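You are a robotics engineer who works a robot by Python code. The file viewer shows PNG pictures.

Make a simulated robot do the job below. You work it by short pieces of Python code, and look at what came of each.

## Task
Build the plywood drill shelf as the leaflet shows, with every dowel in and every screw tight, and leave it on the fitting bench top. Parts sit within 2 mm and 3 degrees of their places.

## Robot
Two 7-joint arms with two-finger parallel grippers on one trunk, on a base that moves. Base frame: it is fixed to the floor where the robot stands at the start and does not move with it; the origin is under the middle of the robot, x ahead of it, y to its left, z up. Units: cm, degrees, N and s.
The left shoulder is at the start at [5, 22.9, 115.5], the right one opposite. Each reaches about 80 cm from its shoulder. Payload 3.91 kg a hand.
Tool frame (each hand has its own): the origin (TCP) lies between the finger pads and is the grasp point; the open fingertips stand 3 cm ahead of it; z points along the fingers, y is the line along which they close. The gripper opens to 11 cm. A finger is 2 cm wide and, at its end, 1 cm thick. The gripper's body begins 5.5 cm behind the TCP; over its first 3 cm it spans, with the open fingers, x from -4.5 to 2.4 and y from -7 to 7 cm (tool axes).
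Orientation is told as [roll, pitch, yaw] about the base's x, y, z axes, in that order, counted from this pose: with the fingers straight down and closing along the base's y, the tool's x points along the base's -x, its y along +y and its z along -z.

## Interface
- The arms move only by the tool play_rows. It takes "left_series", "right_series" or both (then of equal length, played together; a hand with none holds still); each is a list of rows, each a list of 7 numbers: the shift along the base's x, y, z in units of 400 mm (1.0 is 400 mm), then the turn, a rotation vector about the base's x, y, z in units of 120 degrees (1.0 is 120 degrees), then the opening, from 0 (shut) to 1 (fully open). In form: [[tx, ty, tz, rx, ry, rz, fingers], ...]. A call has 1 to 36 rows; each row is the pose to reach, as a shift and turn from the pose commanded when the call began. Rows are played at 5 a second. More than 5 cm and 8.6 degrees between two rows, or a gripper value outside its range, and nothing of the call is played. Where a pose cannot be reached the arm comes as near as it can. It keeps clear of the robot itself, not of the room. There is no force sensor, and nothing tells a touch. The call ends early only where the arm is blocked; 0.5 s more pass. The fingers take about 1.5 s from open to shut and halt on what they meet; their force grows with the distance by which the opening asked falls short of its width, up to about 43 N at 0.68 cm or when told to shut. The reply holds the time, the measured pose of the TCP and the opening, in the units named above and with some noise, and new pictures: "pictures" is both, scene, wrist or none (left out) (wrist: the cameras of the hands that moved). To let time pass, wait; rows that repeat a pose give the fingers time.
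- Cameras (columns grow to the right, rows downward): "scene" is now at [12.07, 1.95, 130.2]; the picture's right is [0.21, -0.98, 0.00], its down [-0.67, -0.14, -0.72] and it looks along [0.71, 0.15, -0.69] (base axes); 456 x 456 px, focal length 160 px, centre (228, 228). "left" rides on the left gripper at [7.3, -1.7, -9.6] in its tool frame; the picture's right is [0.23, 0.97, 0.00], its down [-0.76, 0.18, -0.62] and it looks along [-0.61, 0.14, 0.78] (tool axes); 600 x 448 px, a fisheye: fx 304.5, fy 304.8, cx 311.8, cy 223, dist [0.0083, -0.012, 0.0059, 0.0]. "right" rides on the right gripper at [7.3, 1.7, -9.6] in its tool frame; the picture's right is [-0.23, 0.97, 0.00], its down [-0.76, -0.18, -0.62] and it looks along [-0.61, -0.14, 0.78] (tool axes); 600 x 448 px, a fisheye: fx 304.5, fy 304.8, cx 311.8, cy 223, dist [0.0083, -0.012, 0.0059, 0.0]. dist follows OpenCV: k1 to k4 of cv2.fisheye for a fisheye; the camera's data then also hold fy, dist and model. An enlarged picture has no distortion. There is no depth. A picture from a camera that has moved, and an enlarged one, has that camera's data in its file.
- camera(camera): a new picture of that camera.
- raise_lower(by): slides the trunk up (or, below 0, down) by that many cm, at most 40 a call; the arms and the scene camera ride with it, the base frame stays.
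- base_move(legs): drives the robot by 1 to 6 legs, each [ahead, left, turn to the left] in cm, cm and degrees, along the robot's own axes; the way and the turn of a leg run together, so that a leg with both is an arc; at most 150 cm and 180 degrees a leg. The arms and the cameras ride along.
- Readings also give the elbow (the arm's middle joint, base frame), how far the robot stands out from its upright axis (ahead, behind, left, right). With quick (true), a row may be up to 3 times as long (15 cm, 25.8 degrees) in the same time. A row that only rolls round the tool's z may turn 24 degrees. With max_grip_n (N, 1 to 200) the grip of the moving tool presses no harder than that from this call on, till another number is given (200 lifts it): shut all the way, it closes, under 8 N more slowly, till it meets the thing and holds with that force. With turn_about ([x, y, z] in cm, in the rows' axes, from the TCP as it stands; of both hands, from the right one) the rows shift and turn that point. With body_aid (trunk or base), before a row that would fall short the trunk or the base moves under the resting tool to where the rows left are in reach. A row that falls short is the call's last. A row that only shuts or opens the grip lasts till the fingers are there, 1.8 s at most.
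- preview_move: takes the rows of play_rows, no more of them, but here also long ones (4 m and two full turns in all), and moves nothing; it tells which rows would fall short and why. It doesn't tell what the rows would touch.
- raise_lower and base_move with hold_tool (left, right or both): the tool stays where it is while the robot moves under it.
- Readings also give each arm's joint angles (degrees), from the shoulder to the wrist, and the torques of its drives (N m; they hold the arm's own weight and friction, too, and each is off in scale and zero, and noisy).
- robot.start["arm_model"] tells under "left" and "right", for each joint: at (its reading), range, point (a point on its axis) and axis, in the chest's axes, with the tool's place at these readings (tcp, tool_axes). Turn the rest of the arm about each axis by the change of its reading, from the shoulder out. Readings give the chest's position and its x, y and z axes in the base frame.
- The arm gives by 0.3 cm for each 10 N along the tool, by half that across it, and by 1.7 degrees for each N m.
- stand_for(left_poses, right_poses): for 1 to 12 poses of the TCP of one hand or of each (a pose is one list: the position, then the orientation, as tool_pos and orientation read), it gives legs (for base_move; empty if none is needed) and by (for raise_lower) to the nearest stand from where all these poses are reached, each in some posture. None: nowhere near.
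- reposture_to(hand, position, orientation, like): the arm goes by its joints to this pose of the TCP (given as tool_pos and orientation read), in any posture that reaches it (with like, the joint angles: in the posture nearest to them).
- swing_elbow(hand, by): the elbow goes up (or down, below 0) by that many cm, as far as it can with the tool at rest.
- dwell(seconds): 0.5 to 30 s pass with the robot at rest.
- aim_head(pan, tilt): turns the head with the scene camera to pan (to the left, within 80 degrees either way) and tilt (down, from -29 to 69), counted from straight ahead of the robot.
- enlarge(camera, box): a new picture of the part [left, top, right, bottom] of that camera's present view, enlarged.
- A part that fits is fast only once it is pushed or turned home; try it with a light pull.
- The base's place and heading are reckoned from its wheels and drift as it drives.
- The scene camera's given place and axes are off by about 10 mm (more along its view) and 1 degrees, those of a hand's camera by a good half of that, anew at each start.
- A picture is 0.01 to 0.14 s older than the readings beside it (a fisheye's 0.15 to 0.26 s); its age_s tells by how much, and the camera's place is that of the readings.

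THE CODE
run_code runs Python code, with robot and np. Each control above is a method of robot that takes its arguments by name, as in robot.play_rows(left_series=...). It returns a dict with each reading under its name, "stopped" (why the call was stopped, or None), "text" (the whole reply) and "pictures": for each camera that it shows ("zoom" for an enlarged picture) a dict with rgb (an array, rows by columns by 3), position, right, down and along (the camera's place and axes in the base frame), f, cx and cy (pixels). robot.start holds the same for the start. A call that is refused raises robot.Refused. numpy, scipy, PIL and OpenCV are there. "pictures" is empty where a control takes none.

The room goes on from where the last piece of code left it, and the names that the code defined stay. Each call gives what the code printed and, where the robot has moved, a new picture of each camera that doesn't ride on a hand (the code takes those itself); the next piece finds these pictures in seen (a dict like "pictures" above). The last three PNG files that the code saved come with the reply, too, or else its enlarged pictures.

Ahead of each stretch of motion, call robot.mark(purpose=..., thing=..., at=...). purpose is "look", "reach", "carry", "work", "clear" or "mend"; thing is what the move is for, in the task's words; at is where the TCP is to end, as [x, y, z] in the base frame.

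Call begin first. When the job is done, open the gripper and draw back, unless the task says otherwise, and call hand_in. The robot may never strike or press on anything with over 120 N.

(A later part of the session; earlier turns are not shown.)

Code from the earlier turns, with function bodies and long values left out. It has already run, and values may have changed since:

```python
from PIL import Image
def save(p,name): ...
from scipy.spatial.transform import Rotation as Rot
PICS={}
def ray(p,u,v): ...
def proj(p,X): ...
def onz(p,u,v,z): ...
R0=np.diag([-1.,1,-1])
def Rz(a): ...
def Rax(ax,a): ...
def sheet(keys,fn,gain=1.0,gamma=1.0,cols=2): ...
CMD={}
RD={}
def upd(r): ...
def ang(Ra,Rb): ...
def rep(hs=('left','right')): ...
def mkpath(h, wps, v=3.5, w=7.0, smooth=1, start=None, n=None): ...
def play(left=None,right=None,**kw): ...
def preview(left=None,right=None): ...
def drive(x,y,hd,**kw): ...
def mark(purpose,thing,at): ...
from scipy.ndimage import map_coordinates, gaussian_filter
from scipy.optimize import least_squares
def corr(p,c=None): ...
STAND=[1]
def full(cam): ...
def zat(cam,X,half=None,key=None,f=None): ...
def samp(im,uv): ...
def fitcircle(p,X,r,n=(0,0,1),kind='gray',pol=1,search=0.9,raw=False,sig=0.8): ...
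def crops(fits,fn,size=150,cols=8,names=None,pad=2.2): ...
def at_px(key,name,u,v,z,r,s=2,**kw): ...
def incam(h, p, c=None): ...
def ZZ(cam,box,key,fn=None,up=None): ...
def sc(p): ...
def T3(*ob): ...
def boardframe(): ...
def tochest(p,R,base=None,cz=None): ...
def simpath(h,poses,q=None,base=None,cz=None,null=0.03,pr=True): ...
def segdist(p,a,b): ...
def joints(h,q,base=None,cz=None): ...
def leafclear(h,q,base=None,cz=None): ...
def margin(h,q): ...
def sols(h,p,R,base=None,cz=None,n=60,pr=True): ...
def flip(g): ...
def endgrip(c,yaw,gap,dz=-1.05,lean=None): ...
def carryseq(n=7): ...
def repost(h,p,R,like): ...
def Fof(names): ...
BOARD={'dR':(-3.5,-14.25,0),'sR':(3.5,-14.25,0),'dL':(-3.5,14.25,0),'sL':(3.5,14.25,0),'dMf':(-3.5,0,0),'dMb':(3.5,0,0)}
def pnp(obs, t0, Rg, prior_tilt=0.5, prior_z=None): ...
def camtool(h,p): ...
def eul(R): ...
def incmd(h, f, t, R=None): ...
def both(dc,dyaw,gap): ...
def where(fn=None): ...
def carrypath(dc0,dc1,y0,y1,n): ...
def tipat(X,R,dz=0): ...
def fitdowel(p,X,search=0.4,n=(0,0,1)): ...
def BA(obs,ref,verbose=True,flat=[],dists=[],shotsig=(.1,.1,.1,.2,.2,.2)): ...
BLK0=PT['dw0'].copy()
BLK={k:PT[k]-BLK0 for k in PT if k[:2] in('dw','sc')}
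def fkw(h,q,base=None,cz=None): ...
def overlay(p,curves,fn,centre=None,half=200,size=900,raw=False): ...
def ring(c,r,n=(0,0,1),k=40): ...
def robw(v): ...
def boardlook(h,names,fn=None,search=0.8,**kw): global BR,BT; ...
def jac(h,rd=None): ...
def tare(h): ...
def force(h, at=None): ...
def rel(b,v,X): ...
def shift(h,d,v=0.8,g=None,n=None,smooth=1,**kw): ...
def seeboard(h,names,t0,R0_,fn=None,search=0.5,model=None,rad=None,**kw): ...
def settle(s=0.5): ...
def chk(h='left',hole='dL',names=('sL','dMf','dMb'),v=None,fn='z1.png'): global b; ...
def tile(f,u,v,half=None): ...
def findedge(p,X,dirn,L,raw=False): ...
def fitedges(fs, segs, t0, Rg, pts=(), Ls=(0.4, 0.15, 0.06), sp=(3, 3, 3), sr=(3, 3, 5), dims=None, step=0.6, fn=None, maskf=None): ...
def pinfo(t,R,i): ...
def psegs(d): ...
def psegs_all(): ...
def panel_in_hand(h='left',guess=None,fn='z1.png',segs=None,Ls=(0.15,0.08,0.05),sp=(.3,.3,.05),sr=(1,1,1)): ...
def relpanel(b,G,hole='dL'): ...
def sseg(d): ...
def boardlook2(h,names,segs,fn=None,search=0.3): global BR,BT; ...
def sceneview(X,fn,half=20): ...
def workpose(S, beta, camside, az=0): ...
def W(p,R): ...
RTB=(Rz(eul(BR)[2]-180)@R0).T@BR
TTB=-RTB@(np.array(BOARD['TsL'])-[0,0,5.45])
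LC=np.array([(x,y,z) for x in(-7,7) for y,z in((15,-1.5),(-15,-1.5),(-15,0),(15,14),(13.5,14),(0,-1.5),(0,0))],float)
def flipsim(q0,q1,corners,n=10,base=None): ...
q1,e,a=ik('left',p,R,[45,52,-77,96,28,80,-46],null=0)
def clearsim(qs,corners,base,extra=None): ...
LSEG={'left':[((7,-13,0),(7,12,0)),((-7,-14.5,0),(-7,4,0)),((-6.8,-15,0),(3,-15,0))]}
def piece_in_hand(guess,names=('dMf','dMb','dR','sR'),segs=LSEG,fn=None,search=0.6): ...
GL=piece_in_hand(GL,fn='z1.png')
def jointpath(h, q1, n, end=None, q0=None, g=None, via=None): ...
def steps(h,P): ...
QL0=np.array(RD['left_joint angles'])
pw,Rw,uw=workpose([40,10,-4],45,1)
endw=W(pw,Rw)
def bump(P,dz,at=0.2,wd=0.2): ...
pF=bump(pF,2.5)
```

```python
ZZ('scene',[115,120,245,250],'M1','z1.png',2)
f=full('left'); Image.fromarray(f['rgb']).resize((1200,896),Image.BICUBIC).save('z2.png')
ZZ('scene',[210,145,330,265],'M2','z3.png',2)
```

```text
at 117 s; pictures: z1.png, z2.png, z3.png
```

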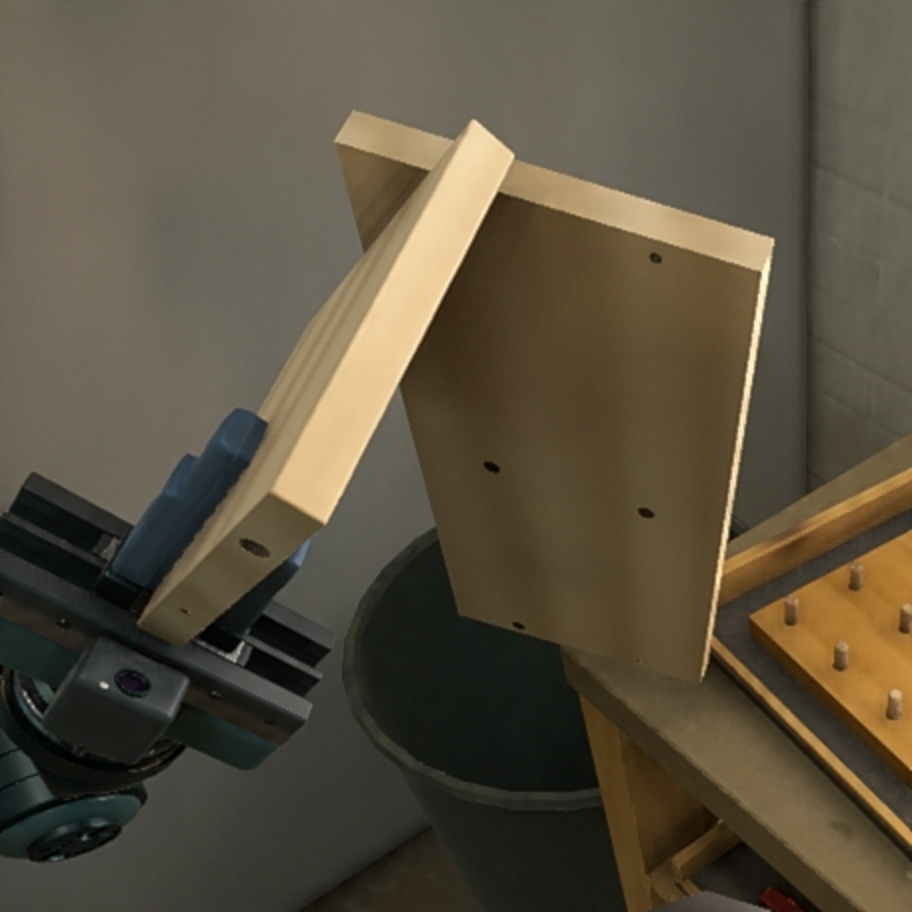

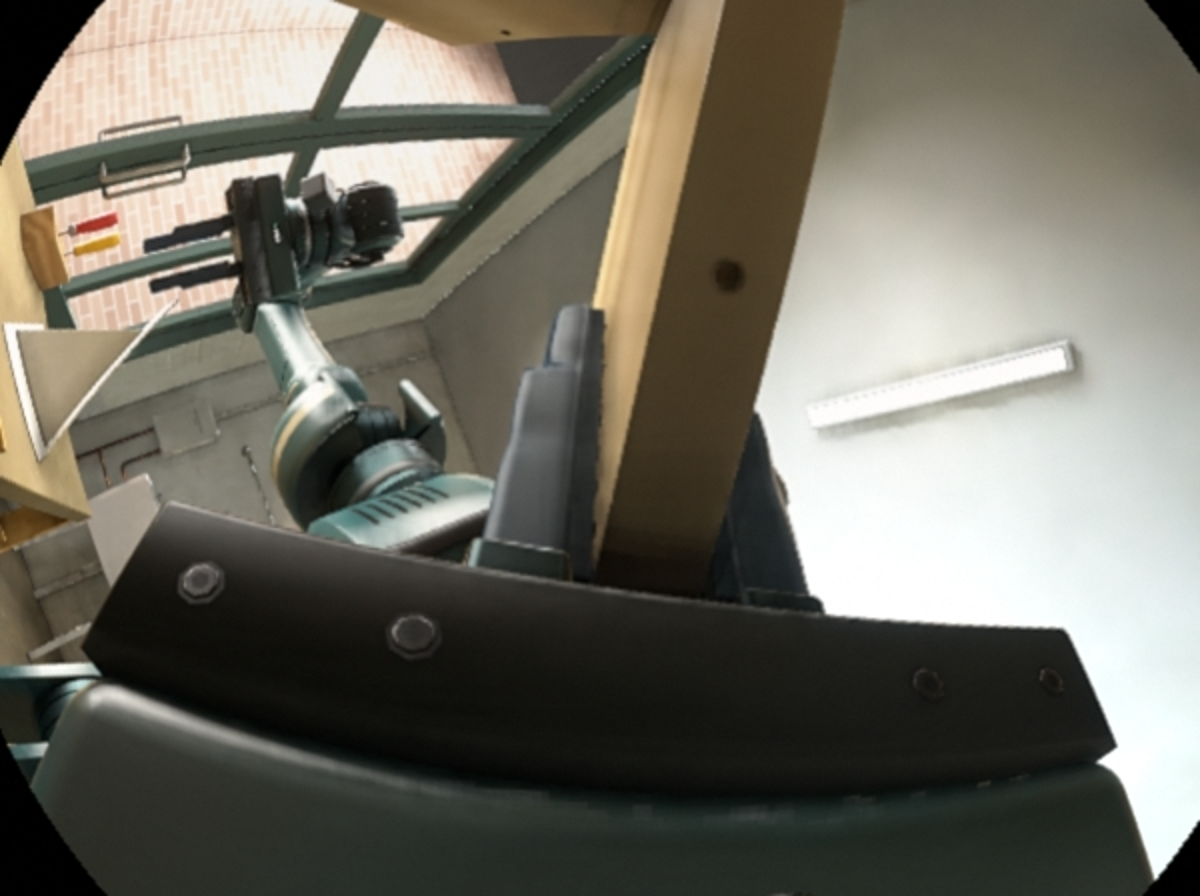

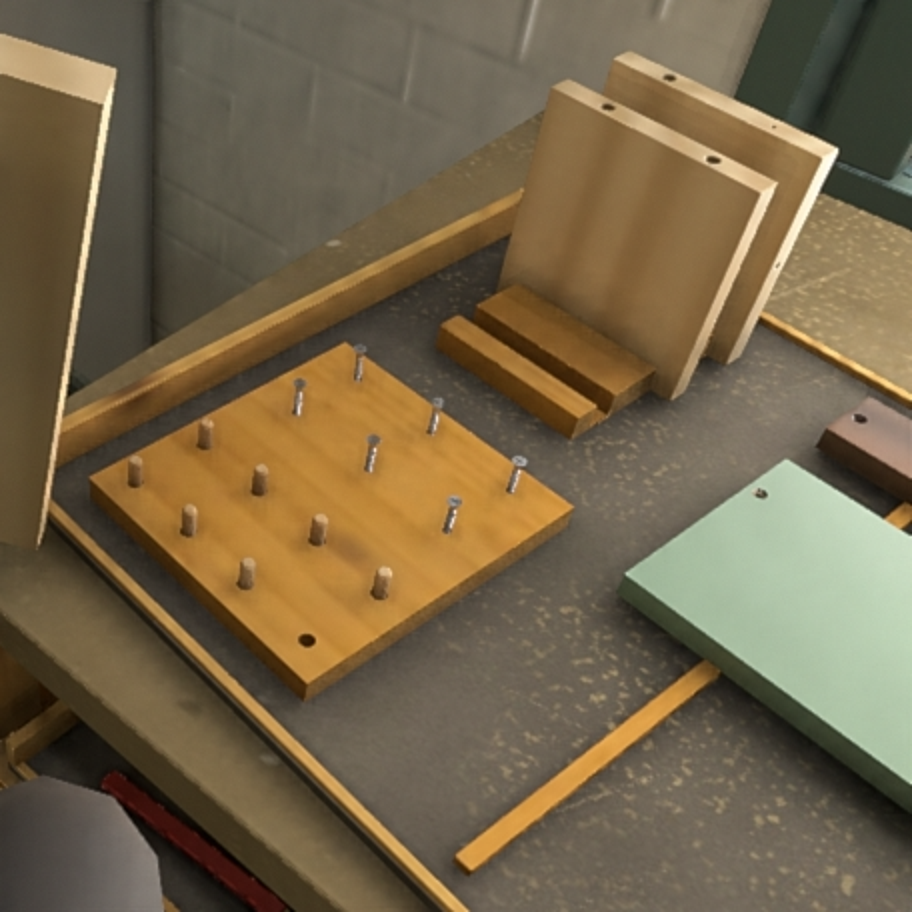

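```python
def pnp_multi(obs,tg,n=30,seed=0):
    best=None; rg=np.random.default_rng(seed)
    rs=[ray(corr(p),*uv) for p,uv,X in obs]; O=np.array([r[0] for r in rs]); D=np.array([r[1] for r in rs]); Xm=np.array([o[2] for o in obs],float)
    def f(x):
        V=Rot.from_rotvec(x[3:]).apply(Xm)+x[:3]-O; return (V/np.linalg.norm(V,axis=1)[:,None]-D).ravel()*50
    for i in range(n):
        s=least_squares(f,np.r_[tg,Rot.random(random_state=rg.integers(1e6)).as_rotvec()])
        if best is None or s.cost<best.cost: best=s
    return best.x[:3],Rot.from_rotvec(best.x[3:]).as_matrix(),np.sqrt(2*best.cost/len(obs))
M=PICS['M1']; h2=lambda u,v:(u/2,v/2)
tb,Rb_,e=pnp_multi([(M,h2(*uv),X) for uv,X in [((334,142),(-7,15,0)),((762,272),(7,15,0)),((702,681),(7,-15,0)),((459,615),(-7,-15,0)),((655,258),BOARD['sL']),((491,467),BOARD['dMf']),((646,513),BOARD['dMb']),((518,625),BOARD['dR']),((353,111),(-7,15,-1.5)),((774,240),(7,15,-1.5))]],[35,50,100])
print('base',tb,e); print(Rb_)
for c in [(x,y,z) for x in(-7,7) for y in(15,-15) for z in(0,-1.5)]: print(c,(tb+Rb_@c).round(1))
tp_,Rp_,e=pnp_multi([(M,h2(*uv),X) for uv,X in [((254,547),BOARD['TdL']),((184,611),BOARD['TsL']),((272,491),(-7,13.5,14)),((327,523),(-7,15,14)),((138,625),(7,13.5,14)),((178,645),(7,15,14)),((473,120),(-7,13.5,0)),((515,155),(-7,15,0))]]+[(f,(729/2,275/2),(7,14.25,7))],[30,45,105])
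print('panel',tp_,e); print(Rp_)
T,Rt=camtool('left',f); print('panel in tool: turn',eul(Rt.T@Rp_@RTB.T),'TCP in panel',Rp_.T@(T-tp_),'tip',Rp_.T@(T+Rt@[0,0,3]-tp_))
print('base against panel',eul(Rp_.T@Rb_),'dowel from both',tp_+Rp_@BOARD['dL'],tb+Rb_@BOARD['dL'])
print(RD['left_joint torques'])
```

```text
base [38.951 52.049 96.818] 0.048243544532838425
[[ 0.684 -0.04  -0.729]
 [-0.701 -0.312 -0.641]
 [-0.202  0.949 -0.241]]
(-7, 15, 0) [ 33.6  52.3 112.5]
(-7, 15, -1.5) [ 34.7  53.2 112.8]
(-7, -15, 0) [34.8 61.6 84. ]
(-7, -15, -1.5) [35.9 62.6 84.4]
(7, 15, 0) [ 43.1  42.5 109.6]
(7, 15, -1.5) [ 44.2  43.4 110. ]
(7, -15, 0) [44.3 51.8 81.2]
(7, -15, -1.5) [45.4 52.8 81.5]
panel [ 26.524  58.158 118.679] 0.119126946758498
[[-0.355  0.577 -0.735]
 [ 0.652 -0.41  -0.637]
 [-0.67  -0.706 -0.231]]
panel in tool: turn [-0.244 69.86  -1.085] TCP in panel [ 2.659 14.265 10.286] tip [-0.158 14.269  9.253]
base against panel [  0.507   0.533 124.412] dowel from both [ 35.993  50.027 110.962] [ 35.992  50.057 111.051]
[11.26, 3.79, 7.68, 3.74, 0.87, 1.62, -0.48]
at 117 s; pictures: none, as the robot has not moved
```

```python
T,Rt=camtool('left',f); GP=(Rt.T@(tp_-T),Rt.T@Rp_); HINGE=124.4
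DWP=np.array(BOARD['dL'],float)
def base_in_tool(GP,hinge): Rb=GP[1]@Rz(hinge); return GP[0]+GP[1]@DWP-Rb@DWP,Rb
def loads(R,GP,hinge,padc=(0,0,-0.8)):
    tb,Rb=base_in_tool(GP,hinge); g=R.T@[0,0,-1.]; cb=tb+Rb@[0,0,-.75]; cp=GP[0]+GP[1]@[0,14.25,7]
    M=np.cross(cb-padc,3.7*g)+np.cross(cp-padc,1.75*g); hm=np.dot(np.cross(cb-(GP[0]+GP[1]@DWP),3.7*g),GP[1][:,2])
    return M/100,hm/100
def piecepts(T,R,GP,hinge):
    tb,Rb=base_in_tool(GP,hinge)
    B=np.array([(x,y,z) for x in(-7,0,7) for y in np.linspace(-15,15,7) for z in(0,-1.5)])@Rb.T+tb
    Pn=np.array([(x,y,z) for x in(-7,0,7) for y in(13.5,15) for z in(0,7,14)])@GP[1].T+GP[0]
    return np.vstack([B,Pn])@R.T+T
c=CMD['left']; u0=-(c[1]@GP[1])[:,2]; ax=np.cross(u0,[0,0,1]); tilt=np.degrees(np.arccos(u0[2])); print(tilt)
Rend0=Rax(ax,tilt)@c[1]; az0=np.degrees(np.arctan2(Rend0[1,2],Rend0[0,2])); hd=RD['robot x, y, heading'][2]; dyaw=(hd-10-az0)%360; print(az0,dyaw)
pend=W([51,15,-13],np.eye(3))[0]
def r3(n):
    out=[]
    for k in range(1,n+1):
        s=k/n; s=0.4*s+0.6*(3*s*s-2*s**3)
        out.append([c[0]+(pend-c[0])*s+[0,0,3.5*np.sin(np.pi*min(s*2.5,1)/2)*(1-s)],Rz(dyaw*s)@Rax(ax,tilt*s)@c[1],0])
    return out
pM=r3(36); print(steps('left',pM),preview(pM))
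o=simpath('left',pM[2::3],pr=False)
for (p,R,_),x in zip(pM[2::3],o):
    C=piecepts(p,R,GP,HINGE); Cc=np.array([tochest(v,R)[0] for v in C]); s_,e_,w_,_t=joints('left',x[0]); arm=np.vstack([np.linspace(s_,e_,8),np.linspace(e_,w_,8)])
    print(p.round(0),x[0].round(0),'e%.1f'%x[1],'M',loads(R,GP,HINGE)[0].round(2),'low',C[C[:,2].argmin()].round(0),'maxy %.0f ahead %.0f arm %.0f'%(C[:,1].max(),Cc[:,0].min(),np.linalg.norm(C[:,None]-arm[None],axis=2).min()))
print(loads(c[1],GP,HINGE))
```

```text
76.47315250748308
-92.4325821250187 138.4325821250187
(np.float64(0.45), np.float64(5.71)) every row is in reach
[ 27.  48. 105.] [ 45.  57. -77.  98.  33.  77. -53.] e0.0 M [ 0.38  0.32 -0.34] low [45. 55. 83.] maxy 65 ahead 34 arm 14
[ 27.  48. 106.] [ 37.  56. -66.  99.  30.  73. -60.] e0.0 M [ 0.38  0.32 -0.37] low [45. 60. 85.] maxy 68 ahead 35 arm 14
[ 28.  49. 106.] [ 31.  54. -56. 100.  28.  68. -70.] e0.0 M [ 0.38  0.31 -0.4 ] low [44. 66. 88.] maxy 71 ahead 37 arm 14
[ 28.  50. 106.] [ 25.  51. -48. 101.  25.  62. -81.] e0.0 M [ 0.37  0.29 -0.42] low [41. 72. 91.] maxy 74 ahead 39 arm 14
[ 29.  51. 106.] [ 19.  47. -39. 102.  21.  55. -93.] e0.0 M [ 0.35  0.27 -0.44] low [35. 77. 94.] maxy 78 ahead 41 arm 14
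[ 30.  51. 105.] [  12.   41.  -30.  104.   13.   46. -103.] e0.0 M [ 0.33  0.24 -0.45] low [29. 80. 97.] maxy 81 ahead 42 arm 14
[ 31.  52. 105.] [   7.   34.  -20.  107.    2.   36. -110.] e0.0 M [ 0.3   0.2  -0.45] low [ 28.  52. 100.] maxy 81 ahead 43 arm 14
[ 32.  53. 104.] [   3.   25.  -14.  110.  -14.   26. -113.] e0.0 M [ 0.26  0.16 -0.44] low [29. 52. 99.] maxy 79 ahead 44 arm 14
[ 33.  54. 103.] [   0.   18.  -10.  114.  -31.   17. -113.] e0.0 M [ 0.23  0.13 -0.43] low [29. 53. 99.] maxy 75 ahead 41 arm 14
[ 33.  55. 103.] [  -1.   12.  -10.  116.  -48.    7. -110.] e0.0 M [ 0.19  0.09 -0.41] low [30. 53. 99.] maxy 70 ahead 37 arm 14
[ 34.  55. 103.] [   0.   13.  -15.  118.  -63.   -5. -104.] e0.0 M [ 0.16  0.06 -0.39] low [30. 53. 99.] maxy 70 ahead 35 arm 14
[ 34.  55. 102.] [  5.  22. -26. 118. -68. -23. -98.] e0.0 M [ 0.14  0.04 -0.38] low [41. 62. 99.] maxy 70 ahead 34 arm 14
(array([ 0.377,  0.326, -0.326]), np.float64(-0.01507263265938498))
at 117 s; pictures: scene
```

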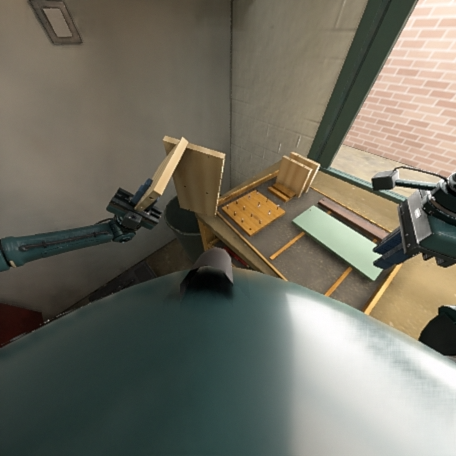

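```python
mark('mend','shelf (base swung on its dowel)',pend)
r=play(left=pM); settle(); rep(['left'])
f=full('left'); Image.fromarray(f['rgb']).resize((1200,896),Image.BICUBIC).save('z2.png')
ZZ('scene',[70,90,270,290],'M1','z1.png',2)
```

```text
t 125.1 stopped None base [17.96, 4.72, 56.0] chest z 115.44
left [ 34.06  55.48 102.35] [-177.8, 69.8, 48.1] w 1.46 err [ 0.02  0.09 -0.05] [ 0.02 -0.04 -0.25] 
    q [-1.4, 2.0, -10.5, 117.9, -5.8, -5.9, -173.4] elbow [1.67, 23.12, 84.67]
at 125 s; pictures: scene, z2.png, z1.png
```

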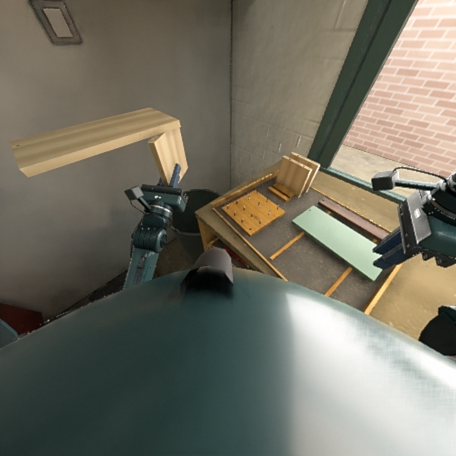

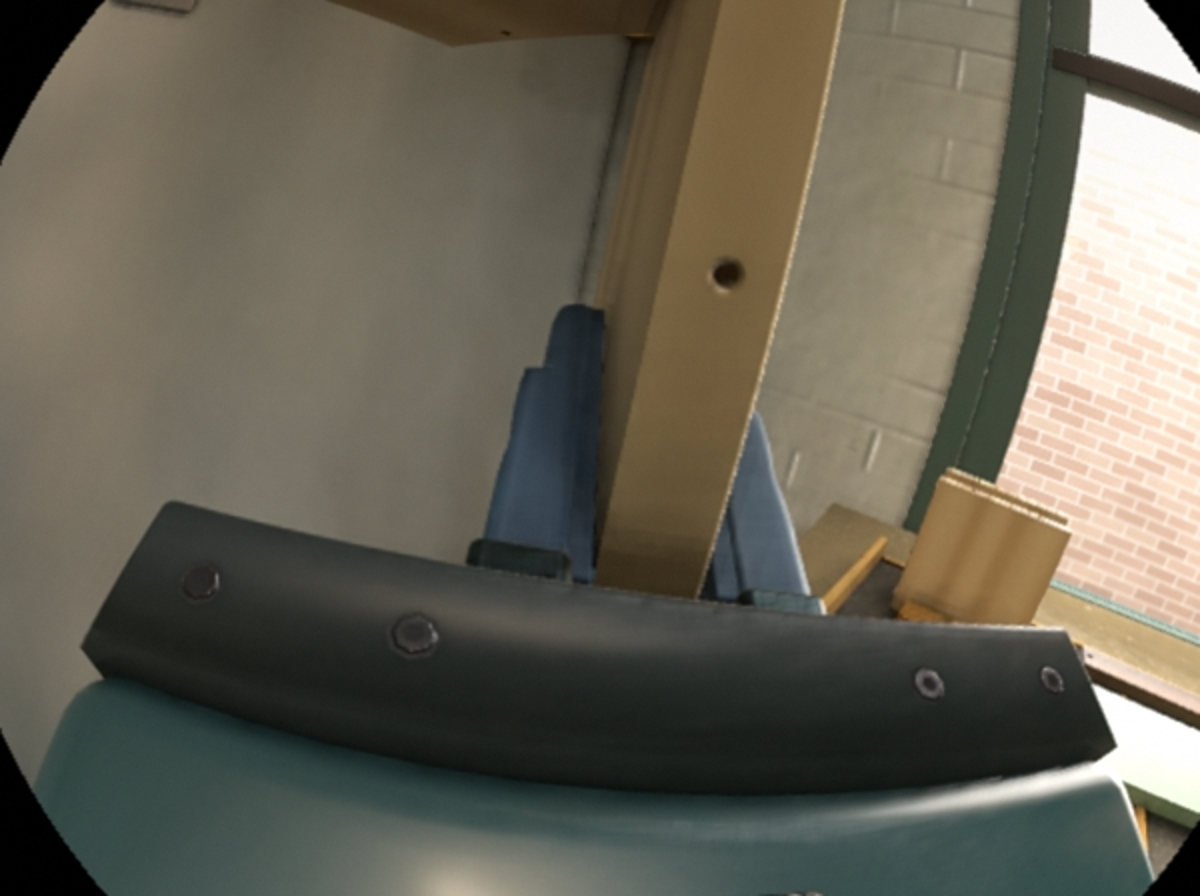

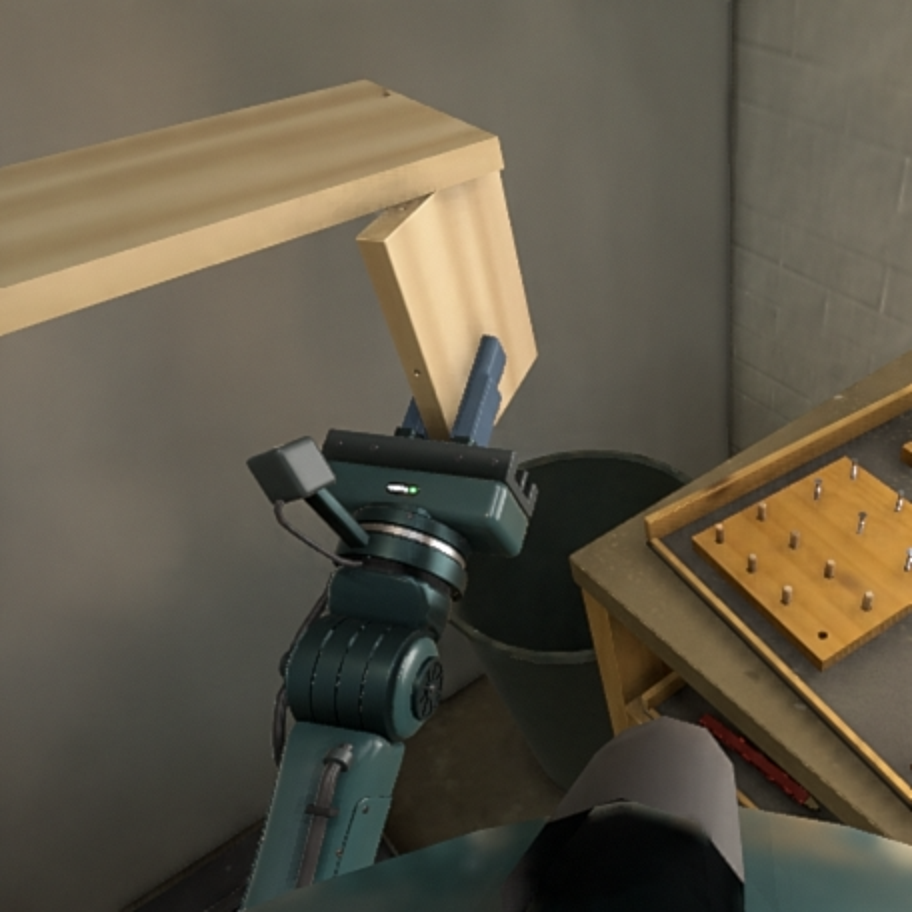

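```python
fs_=full('scene'); ob=[]
for n in ('dw1','dw2','dw4','dw5','sc0','sc1','sc3'):
    X=BLK0+BLK[n]; print(n,proj(corr(fs_),X)[0].round(1),end=' ')
X=BLK0+[0,0,-1.55]; hx=fitcircle(zat('scene',X,f=fs_),X,0.44,search=2.0); print('\nempty hole',hx['X'],hx['r'],hx['res']); dB=(hx['X']-X)*[1,1,0]
RS=Rz(-63)@R0; scr=BLK0+BLK['sc0']+dB
hov=tipat(scr,RS,4.0)
pR=mkpath('right',[(hov+[0,-6,4],RS,0.2),(hov,RS,0.2,1.5)],v=3.5,smooth=2); print(preview(right=pR)); o=simpath('right',pR[1::2]+[[hov-[0,0,4.6],RS]])
```

```text
dw1 [244.3 218.9] dw2 [236.6 211.9] dw4 [262.1 220.4] dw5 [253.8 213.3] sc0 [271.4 211.2] sc1 [260.8 203. ] sc3 [280. 206.] 
empty hole [52.486 39.541 80.494] 0.4229516971976145 0.006100774789971076
every row is in reach
right [ 58.4  12.2 101. ] [100.  82. -89. 139. -81.  96.  -4.] e 0.00 0.0 elbow [ 68. -16. 116.]
right [59.8 18.6 98.9] [ 93.  70. -88. 128. -86.  93.  -3.] e 0.00 0.0 elbow [ 70. -10. 116.]
right [61.2 25.  96.8] [ 90.  59. -90. 115. -90.  90.  -5.] e 0.00 0.0 elbow [ 71.  -3. 116.]
right [62.6 31.4 94.7] [ 90.  48. -92. 100. -91.  87.  -9.] e 0.00 0.0 elbow [ 70.   2. 115.]
right [63.4 36.  92.9] [ 89.  40. -94.  88. -91.  85. -12.] e 0.00 0.0 elbow [ 69.   7. 115.]
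right [63.4 38.5 91.2] [ 87.  35. -96.  81. -91.  83. -14.] e 0.00 0.0 elbow [ 68.   9. 114.]
right [63.4 40.6 89.8] [ 86.  31. -96.  75. -91.  81. -17.] e 0.00 0.0 elbow [ 67.  11. 113.]
right [63.4 41.  85. ] [ 81.  28. -97.  71. -94.  77. -18.] e 0.00 0.0 elbow [ 66.  12. 111.]
at 125 s; pictures: scene, 603_zoom.png
```

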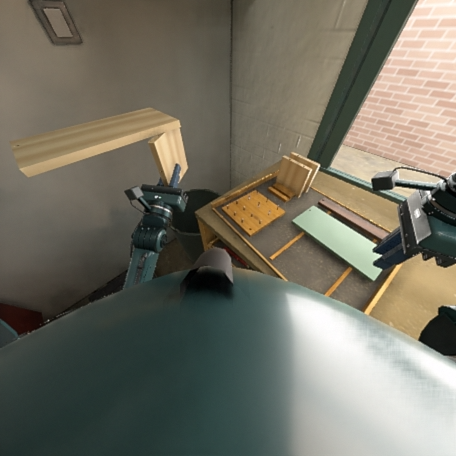

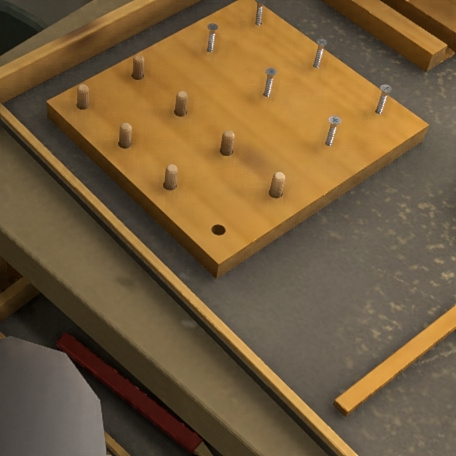

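```python
mark('reach','screw',tipat(scr,RS,-0.6))
r=play(right=pR); settle(); rep()
BLKT=BLK0+dB; BLKR=np.eye(3); GONE={'dw0'}
def blocklook(h,fn='z1.png',search=0.7,maxn=8,near=None):
    global BLKT,BLKR
    f=full(h); fits=[]; cand=[]
    for n in BLK:
        if n in GONE: continue
        X=BLKT+BLKR@BLK[n]; u,v=proj(corr(f),X)[0]
        if 12<u<588 and 12<v<255: cand.append((np.linalg.norm(X-f['position']),n,X))
    for _,n,X in sorted(cand,key=lambda a:a[0])[:maxn]:
        p=zat(h,X,f=f); x=fitdowel(p,X,search=search) if n[0]=='d' else fitcircle(p,X,0.39,kind='sat',search=search)
        x['name']=n; x['ok']=x['res']<0.012 and abs(x['r']/(0.295 if n[0]=='d' else 0.395)-1)<0.1; fits.append(x)
    if fn: crops(fits,fn,names=['%s %.3f %s'%(x['name'],x['res'],'' if x['ok'] else 'BAD') for x in fits])
    good=[x for x in fits if x['ok']]
    t,R,e=pnp([(x['p'],x['uv'],BLK[x['name']],0.012+x['res']) for x in good],BLKT,BLKR,prior_tilt=0.1)
    BLKT,BLKR=t,Rz(eul(R)[2]); T,Rt=camtool(h,f); print('block',t,eul(R),'res %.3f'%e,[x['name'] for x in good])
    pos={}
    for x in good:
        o_,d=ray(corr(x['p']),*x['uv']); X0=t+R@BLK[x['name']]; pos[x['name']]=o_+d*np.dot(X0-o_,R[:,2])/np.dot(d,R[:,2])
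    return dict(t=t,R=R,f=f,T=T,Rt=Rt,pos=pos,fits={x['name']:x for x in good})
k=blocklook('right',search=1.0); print(k['pos']['sc0'],'in tool',k['Rt'].T@(k['pos']['sc0']-k['T']),'cmd',incmd('right',k['f'],k['pos']['sc0']))
save(k['f'],'z2.png'); Image.fromarray(k['fits']['sc0']['p']['rgb']).save('z3.png')
```

```text
t 129.0 stopped None base [17.96, 4.72, 56.0] chest z 115.72
left [ 34.05  55.51 102.4 ] [-177.6, 69.8, 48.0] w 1.46 err [0.01 0.12 0.  ] [ 0.07  0.01 -0.54] 
    q [-1.6, 2.1, -10.4, 117.5, -5.8, -5.3, -173.3] elbow [1.47, 23.22, 84.89]
right [63.48 41.01 89.63] [0.2, -0.1, -63.3] w 2.33 err [0.07 0.04 0.04] [ 0.   -0.22 -0.3 ] 
    q [89.7, 29.4, -103.2, 73.7, -86.7, 77.2, -16.5] elbow [66.48, 12.01, 115.25]
block [52.685 39.543 82.09 ] [-0.001  0.037  0.778] res 0.011 ['sc1', 'sc4', 'sc0', 'sc3', 'dw4', 'dw1']
[63.595 41.122 82.624] in tool [0.1   0.087 6.934] cmd [63.441 41.097 82.652]
at 129 s; pictures: scene, z1.png, z2.png, z3.png
```

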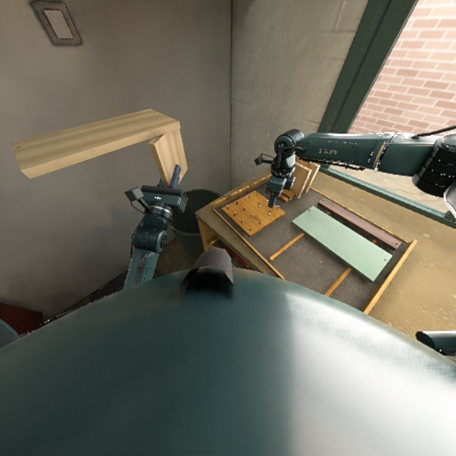

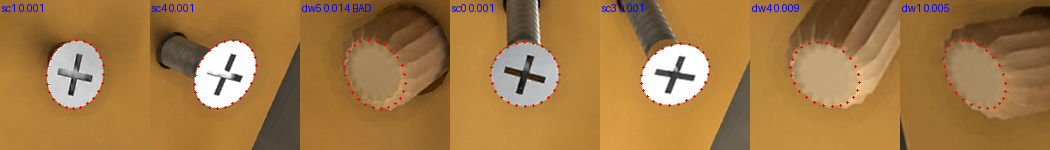

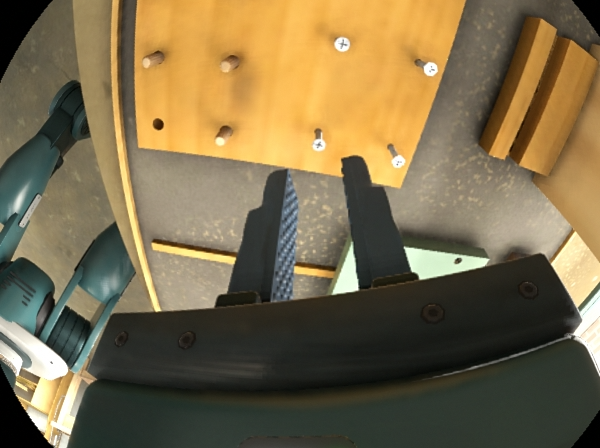

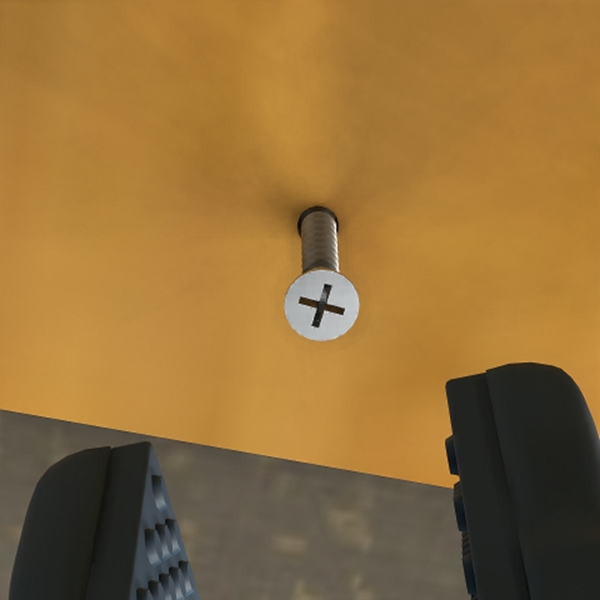

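```python
sp=incmd('right',k['f'],k['pos']['sc0']); pk=tipat(sp,RS,-0.7)
r=play(right=mkpath('right',[(pk+[0,0,1.2],RS,0.17,2.0),(pk,RS,0.15,0.7)]))
r=play(right=[[pk,RS,0.0]]); settle(); rep(['right'])
f=full('right'); T,Rt=camtool('right',f); zat('right',T+Rt@[0,0,3.3],f=f,key='a')
mark('carry','screw',pk+[0,0,5])
r=play(right=mkpath('right',[(pk+[0,0,1.8],RS,0,0.8),(pk+[0,0,4.5],RS,0,1.5)])); settle(); rep(['right']); GONE.add('sc0')
f=full('right'); T,Rt=camtool('right',f); zat('right',T+Rt@[0,0,3.3],f=f,key='b')
sheet(['a','b'],'z1.png'); sceneview(T+Rt@[0,0,3.5],'z2.png',half=18)
```

```text
t 131.7 stopped None base [17.96, 4.72, 56.0] chest z 115.72
right [63.53 41.1  84.83] [0.2, -0.3, -63.2] w 0.62 err [ 0.09  0.   -0.12] [-0.18 -0.31 -0.2 ] 
    q [84.9, 27.6, -104.3, 70.4, -88.8, 73.0, -17.3] elbow [66.11, 12.52, 112.74]
t 133.9 stopped None base [17.96, 4.72, 56.0] chest z 115.72
right [63.53 41.25 89.47] [0.1, -0.3, -63.2] w 0.62 err [0.09 0.15 0.02] [-0.22 -0.22 -0.2 ] 
    q [90.0, 28.8, -104.0, 72.9, -85.9, 76.8, -16.9] elbow [66.43, 12.06, 115.09]
at 134 s; pictures: scene, z1.png, z2.png
```

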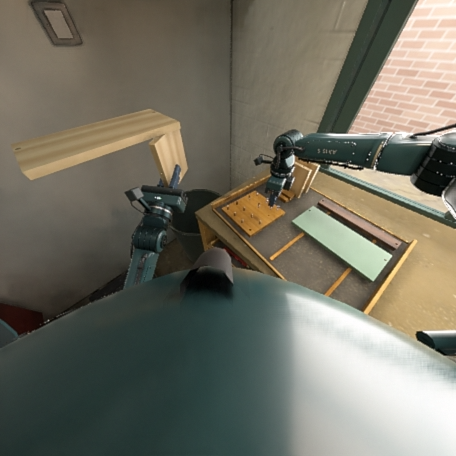

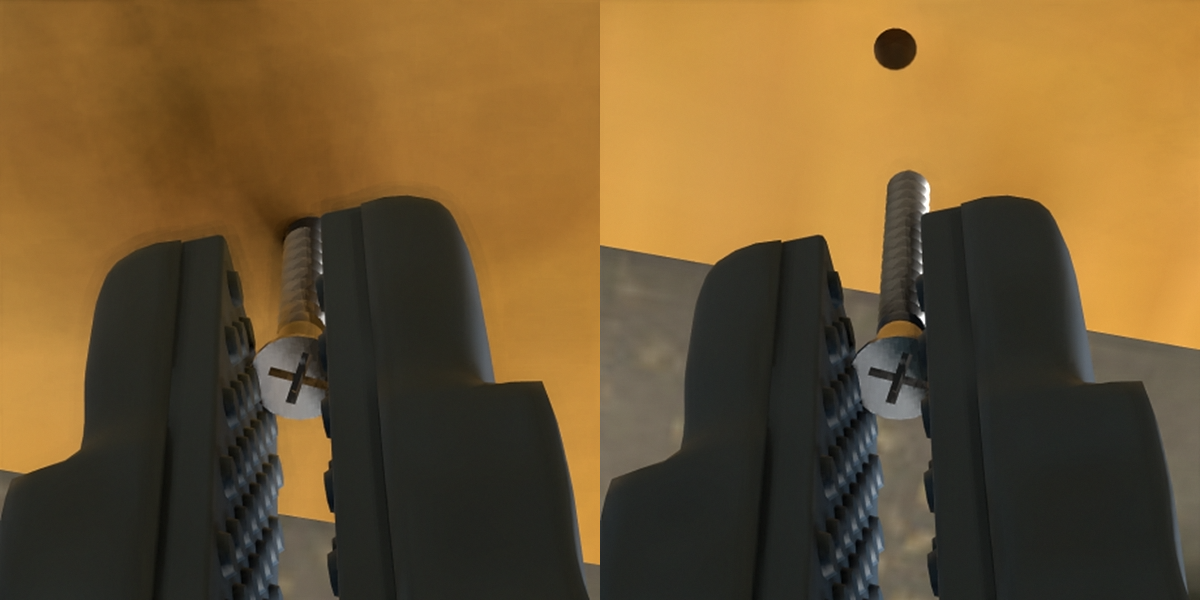

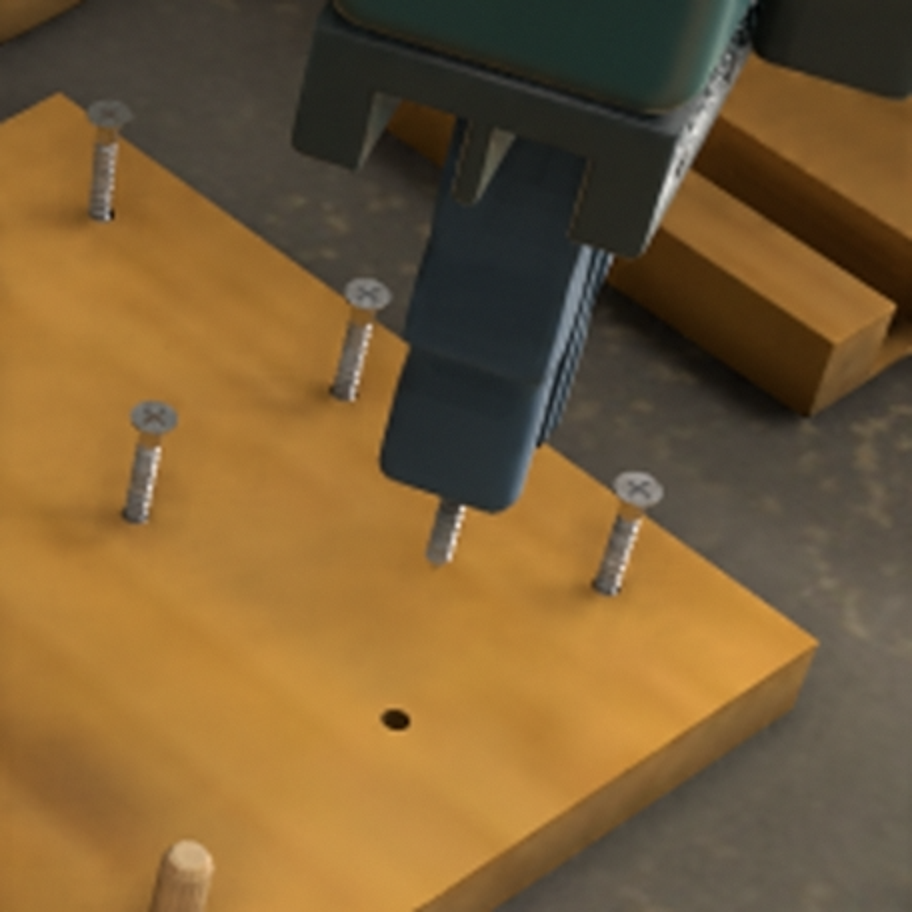

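```python
q=incam('right',PICS['b']); hx=fitcircle(q,[0,0,2.3],0.395,kind='gray',pol=-1,search=0.2,raw=True); print('head',hx['X'],hx['r'],hx['res'])
SCR_H=np.array([hx['X'][0],hx['X'][1],2.3])
im1=overlay(q,[(ring(SCR_H,.4),'red'),(ring(SCR_H+[0,0,2.7],.2,k=20),'lime'),(ring(SCR_H+[0,0,3.2],.2,k=20),'cyan')],None,half=160,raw=True,size=600)
hole0=k['pos']['sc0']-[0,0,2.1]; hs=fitcircle(PICS['sv'],hole0,0.22,search=0.6); ds=hs['X']-hole0; print(ds)
im2=overlay(PICS['sv'],[(ring(T+ds+Rt@(SCR_H+[0,0,L]),.03,k=3),'red') for L in(2.5,3.0,3.5)]+[(ring(hs['X'],.22,k=10),'lime')],None,half=100,size=600)
o_=Image.new('RGB',(1200,600)); o_.paste(im1,(0,0)); o_.paste(im2,(600,0)); o_.save('z1.png')
fs_=full('scene'); fl_=full('left'); Tl,Rl=camtool('left',fl_)
tb,Rb=base_in_tool(GP,HINGE); tbw,Rbw=Tl+Rl@tb,Rl@Rb
def boxsegs(t,R,lo,hi,campos,inset=0.3):
    # edges of a box that the camera sees (at least one face toward it)
    c=R.T@(np.array(campos)-t); out=[]; lo=np.array(lo,float); hi=np.array(hi,float)
    for a in range(3):
        i,j=[k for k in range(3) if k!=a]
        for si in(0,1):
            for sj in(0,1):
                vi=(c[i]>hi[i]) if si else (c[i]<lo[i]); vj=(c[j]>hi[j]) if sj else (c[j]<lo[j])
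                if vi!=vj:
                    A=lo.copy(); A[i]=(lo,hi)[si][i]; A[j]=(lo,hi)[sj][j]; B=A.copy(); A[a]+=inset; B[a]=hi[a]-inset; out.append((A,B))
    return out
sg=boxsegs(tbw,Rbw,(-7,-15,-1.5),(7,15,0),corr(fs_)['position'])
t_,R_,i=fitedges([fs_],{'scene':sg},tbw,Rbw,Ls=(0.8,0.3,0.15),step=0.8,fn='z2.png'); pinfo(t_,R_,i); print(tbw,eul(Rbw)); print('hinge',eul((Rl@GP[1]).T@R_))
```

```text
head [0.01 0.12 2.3 ] 0.46156418292220625 0.0063597163156561025
[-0.221 -0.058  0.   ]
[ 23.745  60.599 112.623] [179.791  -0.249 101.6  ] n 110 inl 1.00 med 0.0020 sd [0.007 0.019 0.006 0.028 0.027 0.071] dims [] 
    {0: (16, -0.0), 1: (16, 0.0), 2: (36, -0.001), 3: (36, 0.002), 4: (3, -0.001), 5: (3, 0.002)}
[ 23.587  60.654 112.749] [179.953  -0.105 101.104]
hinge [ -0.161   0.145 123.904]
at 134 s; pictures: z1.png, z2.png
```

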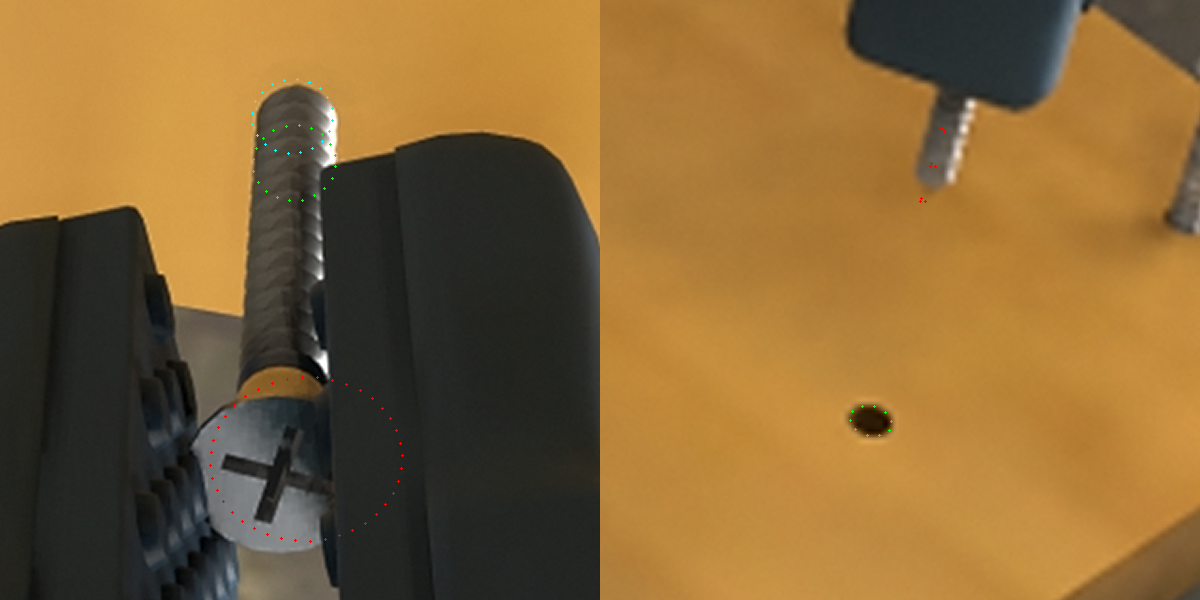

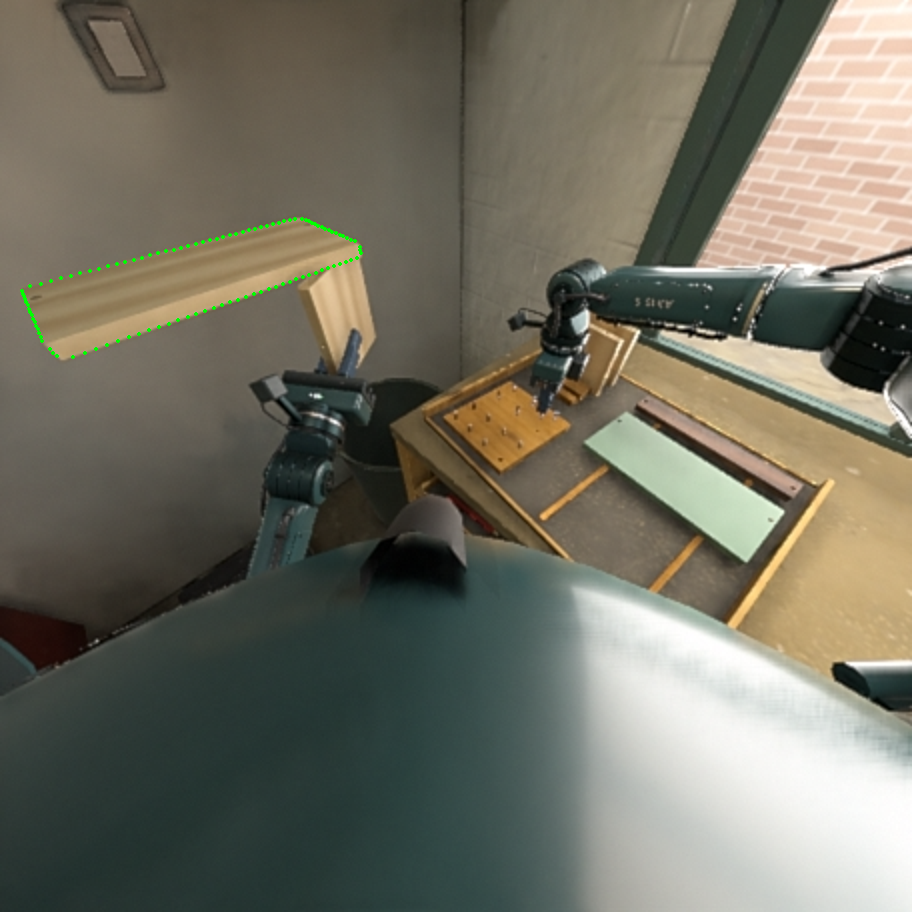

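```python
SCR_H=np.array([-0.03,0,2.3]); SCR_T=np.array([0.0,0.12,5.75])
def holdpose(S,az,GP=None,tilt=0,tdir=0):
    # robot frame: S is the screw hole on the base's underside, which faces up; az is the heading of the holding hand
    GP=GP or globals()['GP']
    D=-np.array([np.cos(np.radians(az)),np.sin(np.radians(az)),0]); V=np.array([0,0,-1.]); Rp=np.stack([D,np.cross(V,D),V],1)
    R=Rp@GP[1].T; T=np.array(S,float)-R@(GP[0]+GP[1]@[3.5,14.25,-1.5])
    if tilt: R=Rax([-np.sin(np.radians(tdir)),np.cos(np.radians(tdir)),0],tilt)@R
    return T,R
SH=np.array([50,1,-11.]); AZ=-12
T_,R_=holdpose(SH,AZ); print(T_); sols('left',*W(T_,R_),n=40)
print('right, driving'); sols('right',*W(SH+[0,0,17],R0),n=40)
pL=mkpath('left',[W(T_,R_)+(0,)],v=1.3,smooth=4); print(len(pL),preview(pL)); o=simpath('left',pL[2::3],q=[-1.6,2.1,-10.4,117.5,-8,-5.3,-171])
```

```text
[ 50.826   0.84  -22.786]
[ -5. -19. -15.  93. 164. -17.  -5.] margin 0 elbow [10. 15. 87.] leaf 68
[  -3.  -12.  -22.   93. -164.  -17.  -31.] margin 0 elbow [ 8. 18. 86.] leaf 69
[   3.   -1.  -33.   93. -124.  -25.  -61.] margin 22 elbow [ 5. 23. 85.] leaf 70
[   7.    4.  -41.   93. -111.  -32.  -68.] margin 27 elbow [ 4. 27. 85.] leaf 70
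[ 21.  16. -61.  93. -90. -50. -74.] margin 39 elbow [ 3. 35. 88.] leaf 70
[ 31.  20. -74.  93. -81. -60. -73.] margin 43 elbow [ 3. 40. 91.] leaf 70
[  81.    4. -140.   93.  -32. -105.  -44.] margin 7 elbow [ 18.  47. 109.] leaf 70
[ -5. -19. -16.  93. -13.  17. 172.] margin 0 elbow [10. 15. 86.] leaf 68
[  5.   2. -38.  93.  64.  29. 114.] margin 25 elbow [ 4. 25. 85.] leaf 70
[ 22.  16. -62.  93.  91.  51. 106.] margin 39 elbow [ 3. 36. 88.] leaf 70
[ 34.  20. -77.  93. 101.  63. 108.] margin 43 elbow [ 4. 41. 91.] leaf 70
[  70.   14. -124.   93.  132.   95.  124.] margin 20 elbow [ 13.  48. 104.] leaf 70
right, driving
[ 112.   -1.  -74.   51.   98. -115.   57.] margin 0 elbow [ 54.  21. 128.] leaf 40
[ 112.   -1.  -75.   51.  -81.  115. -123.] margin 0 elbow [ 54.  21. 128.] leaf 40
[ 125.   -0. -103.   51.  -55.  102. -128.] margin 13 elbow [ 52.  19. 133.] leaf 40
18 every row is in reach
left [ 35.   54.7 101.6] [  -2.    2.  -13.  116.  -42.   -5. -138.] e 0.00 0.0 elbow [ 2. 23. 85.]
left [37.4 53.1 99.7] [  -4.   -6.  -13.  112.  -63.    1. -124.] e 0.00 0.0 elbow [ 5. 20. 85.]
left [39.9 51.4 97.7] [  -6.  -18.   -8.  107.  -66.   11. -131.] e 0.00 0.0 elbow [ 9. 15. 86.]
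left [42.4 49.6 95.6] [  -7.  -23.   -8.  102.  -56.   16. -146.] e 0.06 0.1 elbow [11. 13. 87.]
left [44.7 48.  93.7] [  -7.  -23.  -10.   96.  -41.   18. -164.] e 0.48 1.0 elbow [11. 14. 87.]
left [45.7 47.3 92.9] [  -6.  -23.  -11.   93.  -35.   19. -170.] e 0.64 1.3 elbow [11. 14. 87.]
at 134 s; pictures: scene
```

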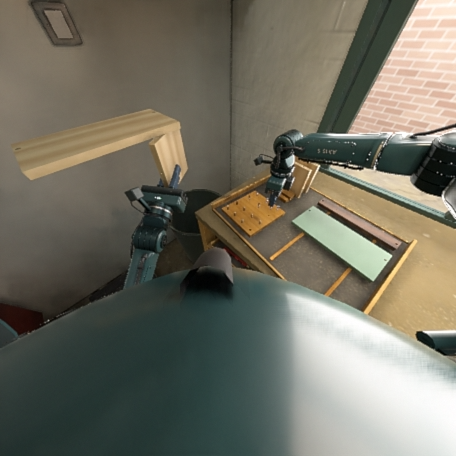

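```python
mark('mend','shelf (base swung on its dowel)',W(T_,R_)[0])
r=upd(robot.swing_elbow(hand='left',by=4)); print(r['text'].split('\n')[-2:]); rep(['left'])
pL=mkpath('left',[W(T_,R_)+(0,)],v=1.3,smooth=4); o=simpath('left',pL[2::3])
RW=W([47,-18,4],Rz(-110)@R0)
pR=mkpath('right',[(CMD['right'][0]+[2,-6,17],None,0),(RW[0],RW[1],0)],v=3,smooth=3); print(len(pL),len(pR),preview(pL,pR)); o=simpath('right',pR[2::3])
```

```text
['chest axes: [[0.5573, 0.8303, -0.0005], [-0.8303, 0.5573, -0.0002], [0.0001, 0.0005, 1.0]]', 'head pan, tilt: [0.0, 52.0]']
t 135.8 stopped None base [17.96, 4.72, 56.0] chest z 115.54
left [ 34.09  55.46 102.45] [-177.7, 69.9, 48.0] w 1.46 err [0.05 0.07 0.05] [-0.03  0.05 -0.44] 
    q [9.2, 28.7, -32.0, 117.9, -69.3, -29.6, -91.2] elbow [-6.52, 34.49, 88.35]
left [ 35.   54.7 101.6] [ 11.  29. -37. 116. -72. -34. -88.] e 0.00 0.0 elbow [-6. 35. 89.]
left [37.4 53.1 99.6] [ 13.  27. -42. 112. -78. -37. -85.] e 0.00 0.0 elbow [-4. 35. 88.]
left [39.9 51.4 97.6] [ 16.  24. -48. 108. -83. -41. -81.] e 0.00 0.0 elbow [-2. 36. 88.]
left [42.4 49.6 95.5] [ 18.  21. -54. 102. -86. -45. -78.] e 0.00 0.0 elbow [-0. 36. 88.]
left [44.7 48.  93.6] [ 21.  17. -59.  96. -89. -48. -75.] e 0.00 0.0 elbow [ 2. 36. 88.]
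left [45.7 47.3 92.8] [ 22.  16. -62.  93. -89. -51. -74.] e 0.00 0.0 elbow [ 3. 36. 88.]
18 14 every row is in reach
right [63.9 39.6 93.6] [  93.   33. -100.   78.  -86.   82.  -16.] e 0.00 0.0 elbow [ 67.  10. 117.]
right [ 64.9  36.7 102. ] [101.  39. -97.  84. -82.  91. -16.] e 0.00 0.0 elbow [ 69.   7. 120.]
right [ 63.6  34.7 110.2] [110.  40. -95.  86. -75.  99. -17.] e 0.00 0.0 elbow [ 68.   5. 124.]
right [ 60.1  33.8 117.6] [119.  36. -94.  85. -68. 105. -18.] e 0.00 0.0 elbow [ 66.   6. 128.]
at 136 s; pictures: scene
```

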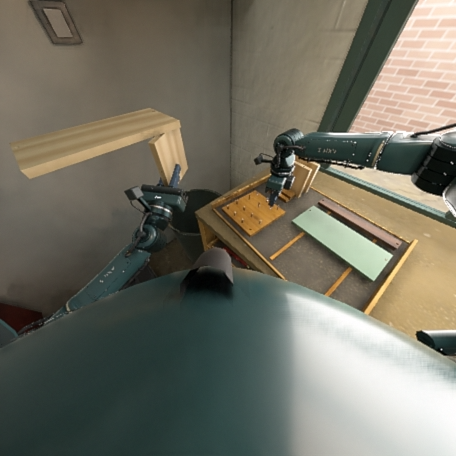

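```python
r=play(pL,pR); settle(); rep()
def see_base(fn='z1.png',Ls=(0.8,0.3,0.15),scan=None):
    global HINGE
    fs_=full('scene'); fl_=full('left'); Tl,Rl=camtool('left',fl_); cam=corr(fs_)['position']
    if scan is not None:
        g=gaussian_filter(fs_['rgb'].astype(float),(0.7,0.7,0)); best=[]
        for hg in scan:
            tb,Rb=base_in_tool(GP,hg); t,R=Tl+Rl@tb,Rl@Rb; s=0;n=0
            for A,B in boxsegs(t,R,(-7,-15,-1.5),(7,15,0),cam):
                X=t+np.linspace(A,B,max(int(np.linalg.norm(B-A)),2))@R.T; uv=proj(corr(fs_),X); tg=uv[-1]-uv[0]; nr=np.array([-tg[1],tg[0]])/np.linalg.norm(tg)
                d=np.stack([samp(g[...,c],uv+1.5*nr)-samp(g[...,c],uv-1.5*nr) for c in range(3)],1); s+=np.minimum(np.linalg.norm(d,axis=1),40).sum(); n+=len(uv)
            best.append(s/n)
        HINGE=scan[int(np.argmax(best))]; print('scan',HINGE,round(max(best),1))
    tb,Rb=base_in_tool(GP,HINGE); t,R=Tl+Rl@tb,Rl@Rb
    t_,R_,i=fitedges([fs_],{'scene':boxsegs(t,R,(-7,-15,-1.5),(7,15,0),cam)},t,R,Ls=Ls,step=0.8,fn=fn)
    e=eul((Rl@GP[1]).T@R_); HINGE=e[2]; print('hinge',e,'inl %.2f'%i['inl'],'dowel off',(t_+R_@DWP-(t+R@DWP)).round(2),'loads',loads(Rl,GP,HINGE)); return t_,R_
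see_base()
```

```text
t 140.2 stopped None base [17.96, 4.72, 56.0] chest z 115.78
left [45.79 47.51 92.88] [-177.7, 69.7, 46.3] w 1.46 err [0.1  0.18 0.13] [ 0.12 -0.09 -0.23] 
    q [13.1, 10.1, -48.9, 93.2, -100.9, -38.9, -71.6] elbow [2.86, 30.58, 86.02]
right [ 59.12  33.65 119.68] [0.2, -0.2, -54.3] w 0.62 err [-0.04  0.03  0.14] [-0.04 -0.28 -0.3 ] 
    q [122.2, 35.3, -95.2, 84.2, -65.0, 105.9, -18.4] elbow [65.98, 5.65, 129.5]
hinge [  0.014   0.373 123.822] inl 0.95 dowel off [ 0.38  0.32 -0.12] loads (array([ 0.139,  0.049, -0.375]), np.float64(-0.0009334693522968718))
at 140 s; pictures: scene, z1.png
```

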